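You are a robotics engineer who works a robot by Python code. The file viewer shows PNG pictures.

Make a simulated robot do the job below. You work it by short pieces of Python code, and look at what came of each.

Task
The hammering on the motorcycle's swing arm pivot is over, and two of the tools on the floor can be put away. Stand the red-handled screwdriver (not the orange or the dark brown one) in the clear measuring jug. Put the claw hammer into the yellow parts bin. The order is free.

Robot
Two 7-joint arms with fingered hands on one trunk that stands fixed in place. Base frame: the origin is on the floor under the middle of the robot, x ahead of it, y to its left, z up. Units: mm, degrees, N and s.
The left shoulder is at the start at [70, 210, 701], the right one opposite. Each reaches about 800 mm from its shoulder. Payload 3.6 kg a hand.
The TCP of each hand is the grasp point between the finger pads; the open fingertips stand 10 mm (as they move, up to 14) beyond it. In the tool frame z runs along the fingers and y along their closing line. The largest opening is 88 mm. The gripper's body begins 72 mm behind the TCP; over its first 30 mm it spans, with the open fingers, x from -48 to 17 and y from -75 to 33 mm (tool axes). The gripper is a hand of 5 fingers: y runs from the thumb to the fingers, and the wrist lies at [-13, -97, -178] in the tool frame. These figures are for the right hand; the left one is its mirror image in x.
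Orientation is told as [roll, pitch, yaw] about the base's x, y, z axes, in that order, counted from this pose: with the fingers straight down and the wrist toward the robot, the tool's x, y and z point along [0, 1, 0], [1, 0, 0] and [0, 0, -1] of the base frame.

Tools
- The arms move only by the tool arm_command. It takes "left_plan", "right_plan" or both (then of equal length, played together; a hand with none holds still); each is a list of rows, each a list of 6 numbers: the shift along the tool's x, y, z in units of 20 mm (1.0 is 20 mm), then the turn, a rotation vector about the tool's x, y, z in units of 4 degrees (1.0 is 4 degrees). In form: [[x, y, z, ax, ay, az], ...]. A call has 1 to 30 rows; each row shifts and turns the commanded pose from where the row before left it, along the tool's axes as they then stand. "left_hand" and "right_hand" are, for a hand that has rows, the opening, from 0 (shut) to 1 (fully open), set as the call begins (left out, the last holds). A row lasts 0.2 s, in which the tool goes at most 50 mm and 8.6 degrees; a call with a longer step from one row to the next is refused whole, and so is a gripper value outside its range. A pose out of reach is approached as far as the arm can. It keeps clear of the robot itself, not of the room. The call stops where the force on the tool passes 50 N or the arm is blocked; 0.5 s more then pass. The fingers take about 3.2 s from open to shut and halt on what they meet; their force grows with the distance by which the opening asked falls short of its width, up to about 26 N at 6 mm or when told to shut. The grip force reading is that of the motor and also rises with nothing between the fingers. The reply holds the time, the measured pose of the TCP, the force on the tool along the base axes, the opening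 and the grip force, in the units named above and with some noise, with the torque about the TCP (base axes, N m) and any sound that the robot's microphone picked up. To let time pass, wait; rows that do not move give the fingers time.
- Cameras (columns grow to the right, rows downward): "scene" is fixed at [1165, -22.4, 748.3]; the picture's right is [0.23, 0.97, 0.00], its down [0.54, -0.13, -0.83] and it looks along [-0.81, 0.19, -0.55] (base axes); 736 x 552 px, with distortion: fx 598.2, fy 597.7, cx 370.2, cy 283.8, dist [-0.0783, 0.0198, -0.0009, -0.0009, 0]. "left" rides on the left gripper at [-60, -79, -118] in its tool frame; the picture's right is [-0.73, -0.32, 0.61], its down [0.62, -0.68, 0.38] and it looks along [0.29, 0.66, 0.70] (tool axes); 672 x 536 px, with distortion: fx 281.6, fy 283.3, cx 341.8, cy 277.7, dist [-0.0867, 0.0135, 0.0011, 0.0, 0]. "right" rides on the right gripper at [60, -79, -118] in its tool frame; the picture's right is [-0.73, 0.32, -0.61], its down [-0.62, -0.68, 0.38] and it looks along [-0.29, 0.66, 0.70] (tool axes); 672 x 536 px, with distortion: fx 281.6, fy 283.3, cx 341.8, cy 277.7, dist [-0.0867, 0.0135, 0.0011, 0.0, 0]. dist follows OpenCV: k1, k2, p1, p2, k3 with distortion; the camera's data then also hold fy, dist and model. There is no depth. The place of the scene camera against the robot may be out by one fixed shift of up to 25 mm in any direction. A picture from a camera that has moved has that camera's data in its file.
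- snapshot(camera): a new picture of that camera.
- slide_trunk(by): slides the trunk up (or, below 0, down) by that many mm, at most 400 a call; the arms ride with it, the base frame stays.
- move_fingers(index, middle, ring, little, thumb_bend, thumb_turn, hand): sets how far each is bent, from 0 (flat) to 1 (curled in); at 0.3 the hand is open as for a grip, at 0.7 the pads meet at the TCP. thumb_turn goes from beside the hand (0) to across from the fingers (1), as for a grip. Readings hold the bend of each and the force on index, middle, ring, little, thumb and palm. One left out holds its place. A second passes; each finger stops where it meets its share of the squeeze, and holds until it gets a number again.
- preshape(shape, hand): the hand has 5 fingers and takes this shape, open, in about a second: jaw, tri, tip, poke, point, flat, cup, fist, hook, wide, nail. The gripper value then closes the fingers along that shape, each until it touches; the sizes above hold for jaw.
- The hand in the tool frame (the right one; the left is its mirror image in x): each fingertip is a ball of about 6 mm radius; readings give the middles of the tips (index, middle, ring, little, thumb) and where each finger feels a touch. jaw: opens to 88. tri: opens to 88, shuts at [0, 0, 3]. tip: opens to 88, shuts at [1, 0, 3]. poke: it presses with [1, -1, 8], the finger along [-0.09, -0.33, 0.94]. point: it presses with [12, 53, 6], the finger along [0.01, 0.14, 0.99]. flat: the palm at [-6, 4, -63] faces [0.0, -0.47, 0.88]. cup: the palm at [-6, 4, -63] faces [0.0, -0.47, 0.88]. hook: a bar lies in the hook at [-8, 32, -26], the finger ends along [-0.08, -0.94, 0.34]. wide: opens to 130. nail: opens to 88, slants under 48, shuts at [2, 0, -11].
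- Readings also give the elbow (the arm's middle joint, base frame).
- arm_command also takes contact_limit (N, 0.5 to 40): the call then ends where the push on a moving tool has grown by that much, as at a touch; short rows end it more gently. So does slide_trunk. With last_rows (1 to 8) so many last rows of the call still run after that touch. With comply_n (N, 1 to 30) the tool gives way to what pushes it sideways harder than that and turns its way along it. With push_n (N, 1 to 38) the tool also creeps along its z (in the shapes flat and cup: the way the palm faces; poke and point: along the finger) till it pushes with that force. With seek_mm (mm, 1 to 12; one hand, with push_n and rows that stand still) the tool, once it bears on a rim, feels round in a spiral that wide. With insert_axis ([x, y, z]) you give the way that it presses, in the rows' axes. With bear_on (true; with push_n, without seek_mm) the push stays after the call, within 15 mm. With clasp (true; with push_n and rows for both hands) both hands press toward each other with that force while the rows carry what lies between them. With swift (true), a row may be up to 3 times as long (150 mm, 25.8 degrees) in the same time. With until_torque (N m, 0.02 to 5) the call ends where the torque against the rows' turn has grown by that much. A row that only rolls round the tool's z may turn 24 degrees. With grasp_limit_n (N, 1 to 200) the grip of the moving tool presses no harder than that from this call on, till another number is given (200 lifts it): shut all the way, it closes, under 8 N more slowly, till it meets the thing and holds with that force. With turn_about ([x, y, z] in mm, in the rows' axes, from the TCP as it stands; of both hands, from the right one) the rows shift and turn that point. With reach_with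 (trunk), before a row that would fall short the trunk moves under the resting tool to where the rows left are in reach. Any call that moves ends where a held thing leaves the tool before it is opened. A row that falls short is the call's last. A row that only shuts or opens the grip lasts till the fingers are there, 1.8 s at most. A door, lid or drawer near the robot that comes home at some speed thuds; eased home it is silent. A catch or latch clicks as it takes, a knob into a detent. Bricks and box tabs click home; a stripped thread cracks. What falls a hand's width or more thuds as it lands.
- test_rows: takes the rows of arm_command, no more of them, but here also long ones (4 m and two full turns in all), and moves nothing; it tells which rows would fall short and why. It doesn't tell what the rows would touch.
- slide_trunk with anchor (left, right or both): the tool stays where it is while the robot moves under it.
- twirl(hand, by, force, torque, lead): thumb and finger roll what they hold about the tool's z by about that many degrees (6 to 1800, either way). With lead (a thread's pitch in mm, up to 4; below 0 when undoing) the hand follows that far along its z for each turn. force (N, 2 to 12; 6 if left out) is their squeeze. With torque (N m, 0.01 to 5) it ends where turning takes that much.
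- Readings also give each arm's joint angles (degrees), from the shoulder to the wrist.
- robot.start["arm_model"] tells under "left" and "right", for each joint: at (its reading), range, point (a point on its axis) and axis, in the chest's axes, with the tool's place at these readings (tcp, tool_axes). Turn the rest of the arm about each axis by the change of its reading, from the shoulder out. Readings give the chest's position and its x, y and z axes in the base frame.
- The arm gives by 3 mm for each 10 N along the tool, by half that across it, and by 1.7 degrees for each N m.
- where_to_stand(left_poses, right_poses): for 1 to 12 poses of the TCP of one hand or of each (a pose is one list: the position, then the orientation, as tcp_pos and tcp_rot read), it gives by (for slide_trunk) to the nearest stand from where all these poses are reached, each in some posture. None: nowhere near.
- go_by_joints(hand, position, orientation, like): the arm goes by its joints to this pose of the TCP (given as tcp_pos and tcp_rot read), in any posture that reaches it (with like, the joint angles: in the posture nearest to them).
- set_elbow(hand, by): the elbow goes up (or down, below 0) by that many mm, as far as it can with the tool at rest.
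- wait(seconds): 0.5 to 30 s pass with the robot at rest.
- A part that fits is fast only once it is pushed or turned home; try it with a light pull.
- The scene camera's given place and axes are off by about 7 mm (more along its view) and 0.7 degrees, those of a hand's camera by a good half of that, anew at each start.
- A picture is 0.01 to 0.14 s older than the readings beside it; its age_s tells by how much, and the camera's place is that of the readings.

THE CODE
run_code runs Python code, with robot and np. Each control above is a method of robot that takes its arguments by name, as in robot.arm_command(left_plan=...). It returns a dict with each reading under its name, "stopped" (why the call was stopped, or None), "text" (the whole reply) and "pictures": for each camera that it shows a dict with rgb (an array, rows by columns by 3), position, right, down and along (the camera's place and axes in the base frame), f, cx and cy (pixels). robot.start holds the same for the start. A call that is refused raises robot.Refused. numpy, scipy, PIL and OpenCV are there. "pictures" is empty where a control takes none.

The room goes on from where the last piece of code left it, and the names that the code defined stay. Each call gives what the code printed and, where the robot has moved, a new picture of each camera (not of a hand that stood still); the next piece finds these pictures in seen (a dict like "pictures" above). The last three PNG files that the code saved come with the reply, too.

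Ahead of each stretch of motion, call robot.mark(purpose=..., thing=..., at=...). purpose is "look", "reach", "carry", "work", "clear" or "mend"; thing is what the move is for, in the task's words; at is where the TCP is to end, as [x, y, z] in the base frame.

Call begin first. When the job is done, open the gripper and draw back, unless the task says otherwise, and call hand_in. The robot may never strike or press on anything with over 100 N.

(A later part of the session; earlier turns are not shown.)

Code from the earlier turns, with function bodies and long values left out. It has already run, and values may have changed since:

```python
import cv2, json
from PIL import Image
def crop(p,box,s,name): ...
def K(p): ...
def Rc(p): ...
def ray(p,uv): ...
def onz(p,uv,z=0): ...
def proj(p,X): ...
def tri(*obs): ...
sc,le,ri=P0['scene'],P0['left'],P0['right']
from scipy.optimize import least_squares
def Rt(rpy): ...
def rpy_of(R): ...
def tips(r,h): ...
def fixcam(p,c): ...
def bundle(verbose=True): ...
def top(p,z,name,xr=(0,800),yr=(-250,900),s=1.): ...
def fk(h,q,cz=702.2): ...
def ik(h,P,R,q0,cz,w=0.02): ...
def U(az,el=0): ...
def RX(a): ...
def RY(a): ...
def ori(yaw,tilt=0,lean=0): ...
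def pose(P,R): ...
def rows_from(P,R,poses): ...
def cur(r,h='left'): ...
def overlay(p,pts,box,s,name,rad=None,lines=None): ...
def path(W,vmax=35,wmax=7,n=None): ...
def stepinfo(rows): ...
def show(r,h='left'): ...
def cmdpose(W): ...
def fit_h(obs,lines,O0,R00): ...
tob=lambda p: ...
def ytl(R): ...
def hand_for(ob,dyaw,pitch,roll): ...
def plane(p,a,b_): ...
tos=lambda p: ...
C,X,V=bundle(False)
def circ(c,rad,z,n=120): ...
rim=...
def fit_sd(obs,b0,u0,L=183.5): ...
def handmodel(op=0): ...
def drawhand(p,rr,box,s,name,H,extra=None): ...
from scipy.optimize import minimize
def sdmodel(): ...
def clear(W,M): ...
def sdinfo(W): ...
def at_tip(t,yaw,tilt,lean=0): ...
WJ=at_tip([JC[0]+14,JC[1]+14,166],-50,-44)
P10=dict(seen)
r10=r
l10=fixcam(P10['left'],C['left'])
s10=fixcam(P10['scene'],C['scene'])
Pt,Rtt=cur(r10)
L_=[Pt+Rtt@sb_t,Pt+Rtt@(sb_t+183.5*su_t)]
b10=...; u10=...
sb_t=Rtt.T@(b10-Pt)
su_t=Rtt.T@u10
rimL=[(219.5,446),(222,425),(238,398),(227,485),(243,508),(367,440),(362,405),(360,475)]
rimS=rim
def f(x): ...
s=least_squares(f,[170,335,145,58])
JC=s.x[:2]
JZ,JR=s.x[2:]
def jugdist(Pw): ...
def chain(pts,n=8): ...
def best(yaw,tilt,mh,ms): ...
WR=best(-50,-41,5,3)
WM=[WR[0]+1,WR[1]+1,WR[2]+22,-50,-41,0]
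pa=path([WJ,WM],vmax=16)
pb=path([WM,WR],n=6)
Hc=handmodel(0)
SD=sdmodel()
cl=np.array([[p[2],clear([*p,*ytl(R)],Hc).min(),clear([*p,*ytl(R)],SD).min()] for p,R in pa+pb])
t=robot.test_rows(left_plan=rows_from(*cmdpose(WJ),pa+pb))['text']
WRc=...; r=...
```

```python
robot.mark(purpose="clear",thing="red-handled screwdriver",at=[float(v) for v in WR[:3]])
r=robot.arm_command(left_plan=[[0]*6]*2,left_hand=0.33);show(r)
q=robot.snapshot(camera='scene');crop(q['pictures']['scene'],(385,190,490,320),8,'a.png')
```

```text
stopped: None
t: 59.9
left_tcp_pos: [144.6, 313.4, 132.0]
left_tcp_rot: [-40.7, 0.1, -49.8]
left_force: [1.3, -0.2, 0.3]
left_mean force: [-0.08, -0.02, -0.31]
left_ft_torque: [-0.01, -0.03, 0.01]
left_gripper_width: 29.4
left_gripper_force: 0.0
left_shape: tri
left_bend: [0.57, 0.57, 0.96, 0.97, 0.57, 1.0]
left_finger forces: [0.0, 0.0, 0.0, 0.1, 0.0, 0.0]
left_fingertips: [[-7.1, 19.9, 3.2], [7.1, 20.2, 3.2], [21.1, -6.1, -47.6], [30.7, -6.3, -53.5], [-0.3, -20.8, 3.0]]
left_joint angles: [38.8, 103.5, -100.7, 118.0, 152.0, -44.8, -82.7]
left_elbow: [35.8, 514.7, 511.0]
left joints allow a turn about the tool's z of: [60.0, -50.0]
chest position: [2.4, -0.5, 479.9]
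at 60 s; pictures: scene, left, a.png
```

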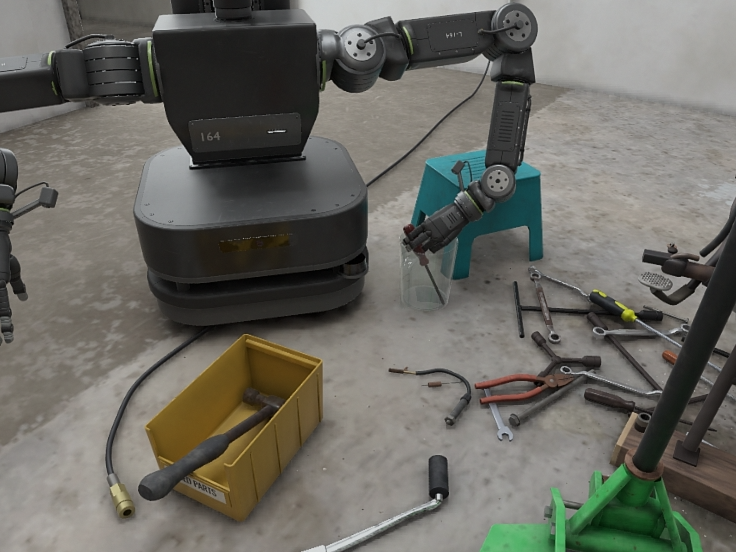

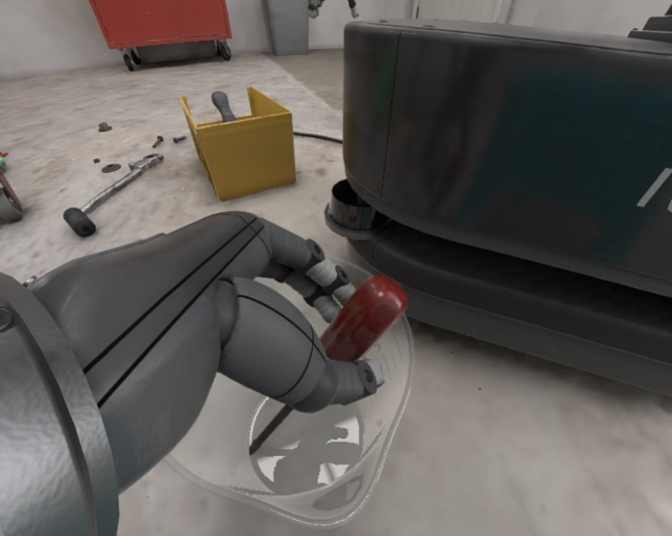

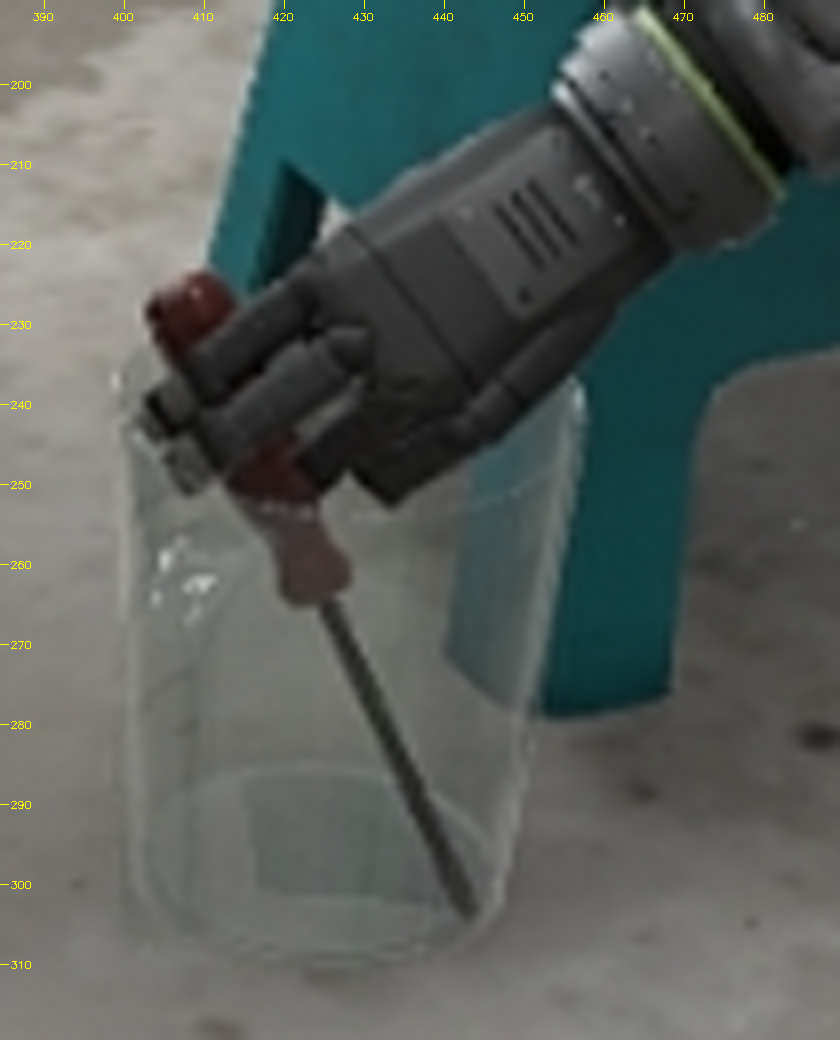

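```python
back=U(40);p0=np.array(WRc[:3])
WO=[*(p0+back*28+[0,0,68]),-50,-41,0];WZ=[270,400,290,-42,-22,0]
pa=path([WRc,WO],n=7);pb=path([WO,WZ],vmax=30)
cl=np.array([clear([*p,*ytl(R)],handmodel(9)).min() for p,R in pa]);print(cl)
t=robot.test_rows(left_plan=rows_from(*cmdpose(WRc),pa+pb))['text'];print(t)
if t.startswith('every row') and cl.min()>3:
    robot.mark(purpose="clear",thing="red-handled screwdriver",at=WZ[:3])
    r=robot.arm_command(left_plan=rows_from(*cmdpose(WRc),pa));print(r['stopped'],r['left_finger forces'],r['left_force'])
    if r['stopped'] is None and max(r['left_finger forces'])<0.5:
        r=robot.arm_command(left_plan=rows_from(*cmdpose(WO),pb),left_hand=1.0);show(r)
sF=robot.snapshot(camera='scene')['pictures']['scene']
crop(sF,(380,200,736,470),3.5,'a.png');crop(sF,(130,320,340,535),4,'b.png')
d=np.abs(cv2.GaussianBlur(sF['rgb'],(3,3),0).astype(int)-cv2.GaussianBlur(sc['rgb'],(3,3),0).astype(int)).max(2)
Image.fromarray(np.clip(d*4,0,255).astype('u1')).resize((1104,828)).save('c.png')
```

```text
[ 5.1  9.8 18.7 29.1 38.1 45.3 49.1]
every row is in reach
left fingertips at the last pose, as now bent (base frame): [[279.0, 381.0, 289.0], [289.0, 390.0, 284.0], [290.0, 432.0, 325.0], [297.0, 440.0, 327.0], [253.0, 414.0, 287.0]]
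None [0.0, 0.0, 0.0, 0.0, 0.0, 0.1] [0.6, -0.1, -0.3]
stopped: None
t: 64.0
left_tcp_pos: [269.5, 400.1, 290.1]
left_tcp_rot: [-21.9, 0.2, -41.9]
left_force: [0.4, 0.0, -0.8]
left_ft_torque: [0.0, -0.02, 0.01]
left_gripper_width: 80.8
left_gripper_force: 0.2
left_shape: tri
left_bend: [0.31, 0.3, 0.95, 0.96, 0.34, 0.97]
left_finger forces: [0.1, 0.1, 0.0, 0.0, 0.0, 0.1]
left_fingertips: [[-7.9, 48.1, 1.9], [7.5, 50.3, 2.5], [21.1, -6.1, -47.6], [30.0, -7.1, -52.4], [0.1, -50.3, 1.1]]
left_joint angles: [46.1, 119.2, -70.0, 117.2, 148.0, -57.0, -60.0]
left_elbow: [-14.7, 492.5, 575.9]
left joints allow a turn about the tool's z of: [40.0, -60.0]
chest position: [2.4, -0.5, 479.9]
at 64 s; pictures: scene, left, a.png, b.png, c.png
```

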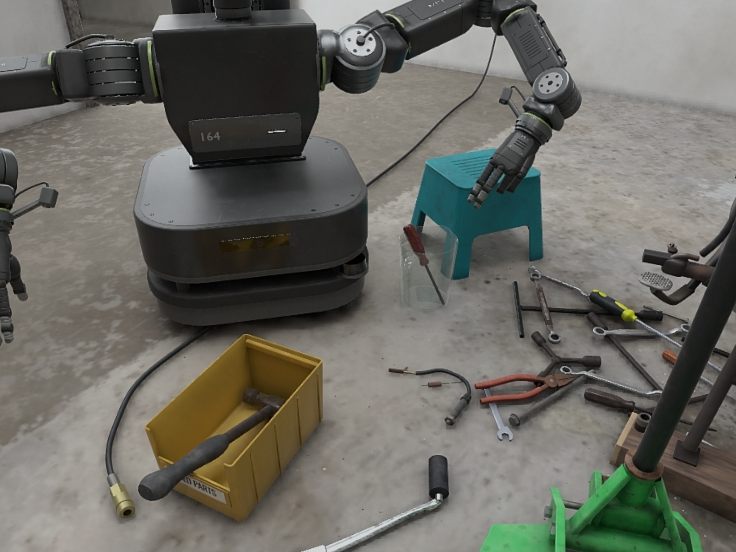

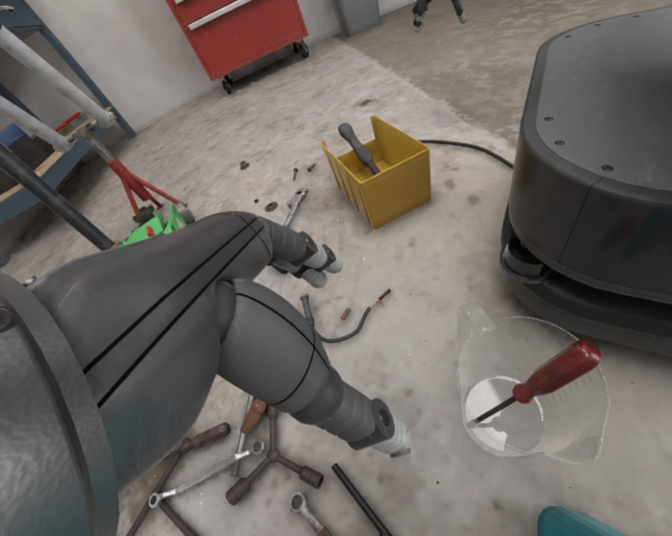

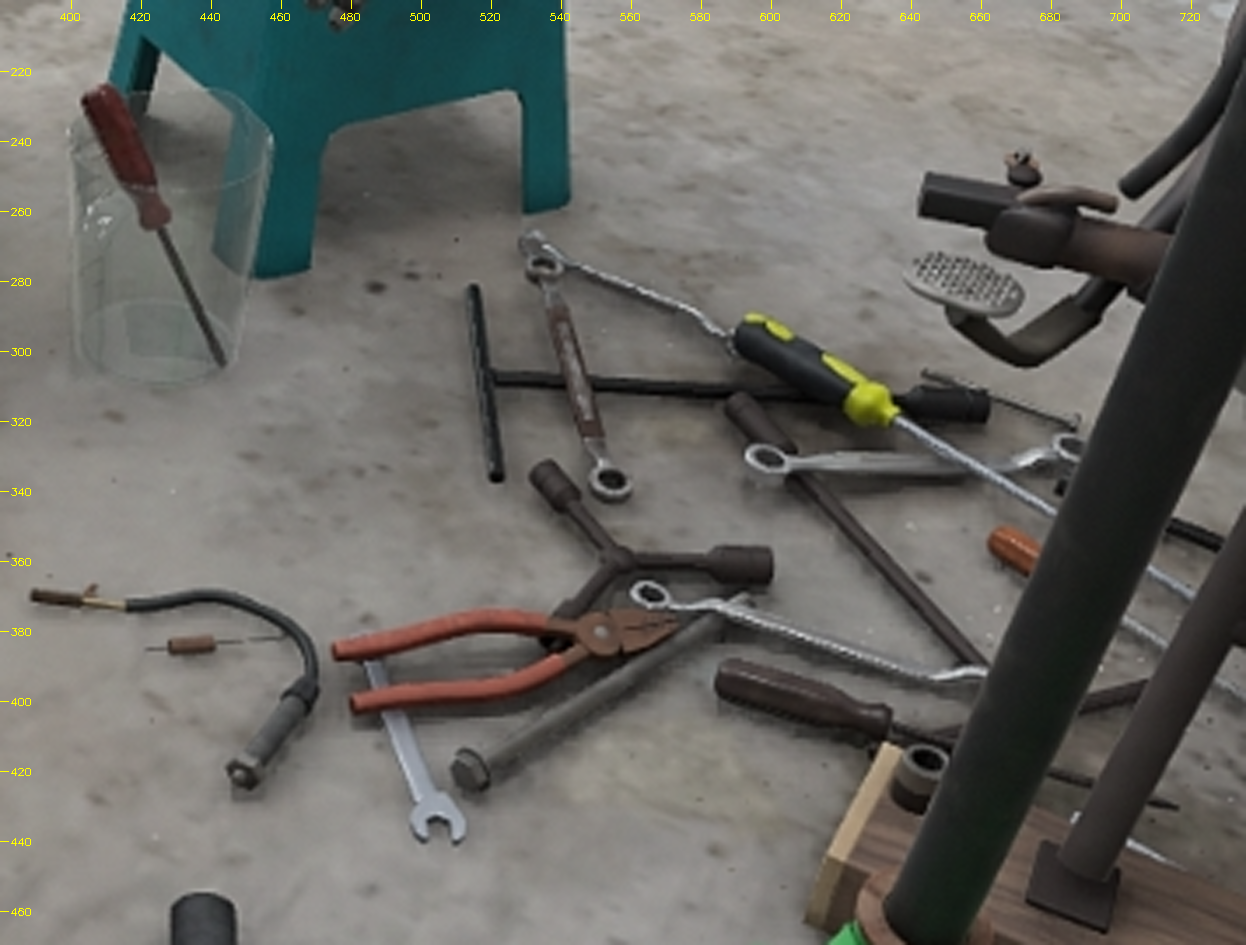

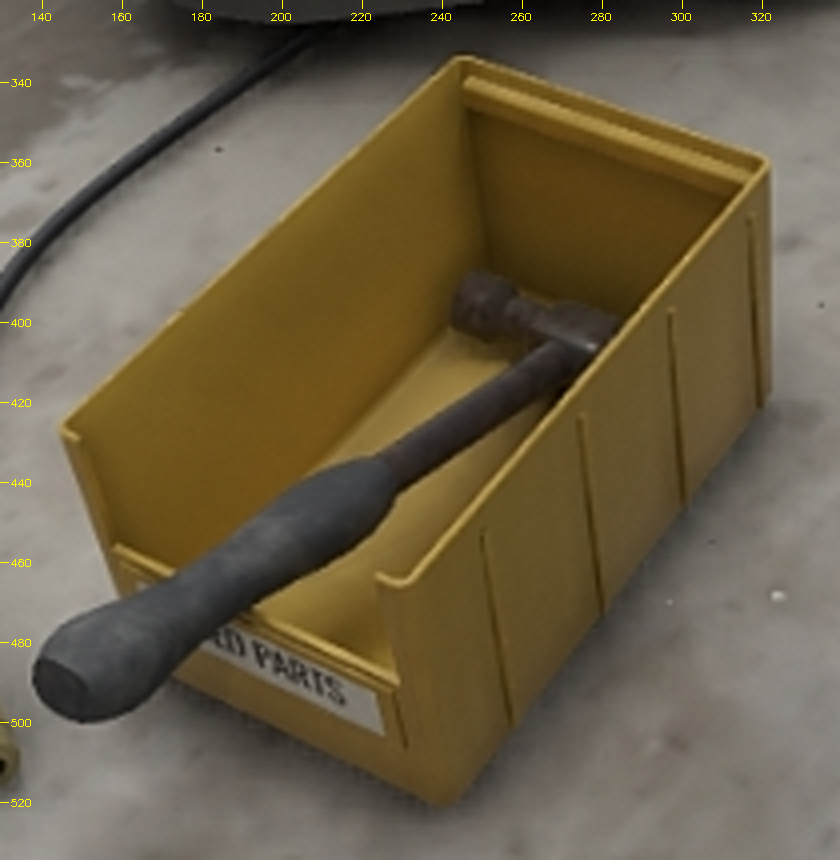

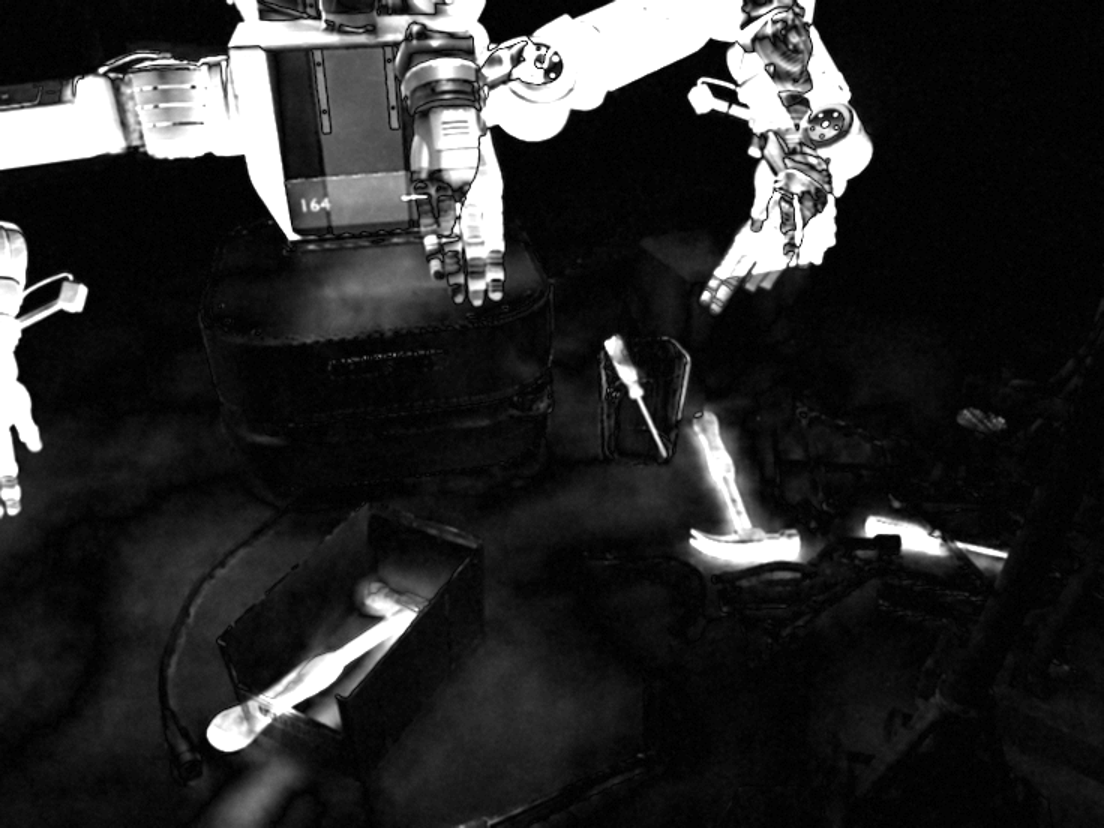

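Request:
hand_in()

```text
Handed in.
```

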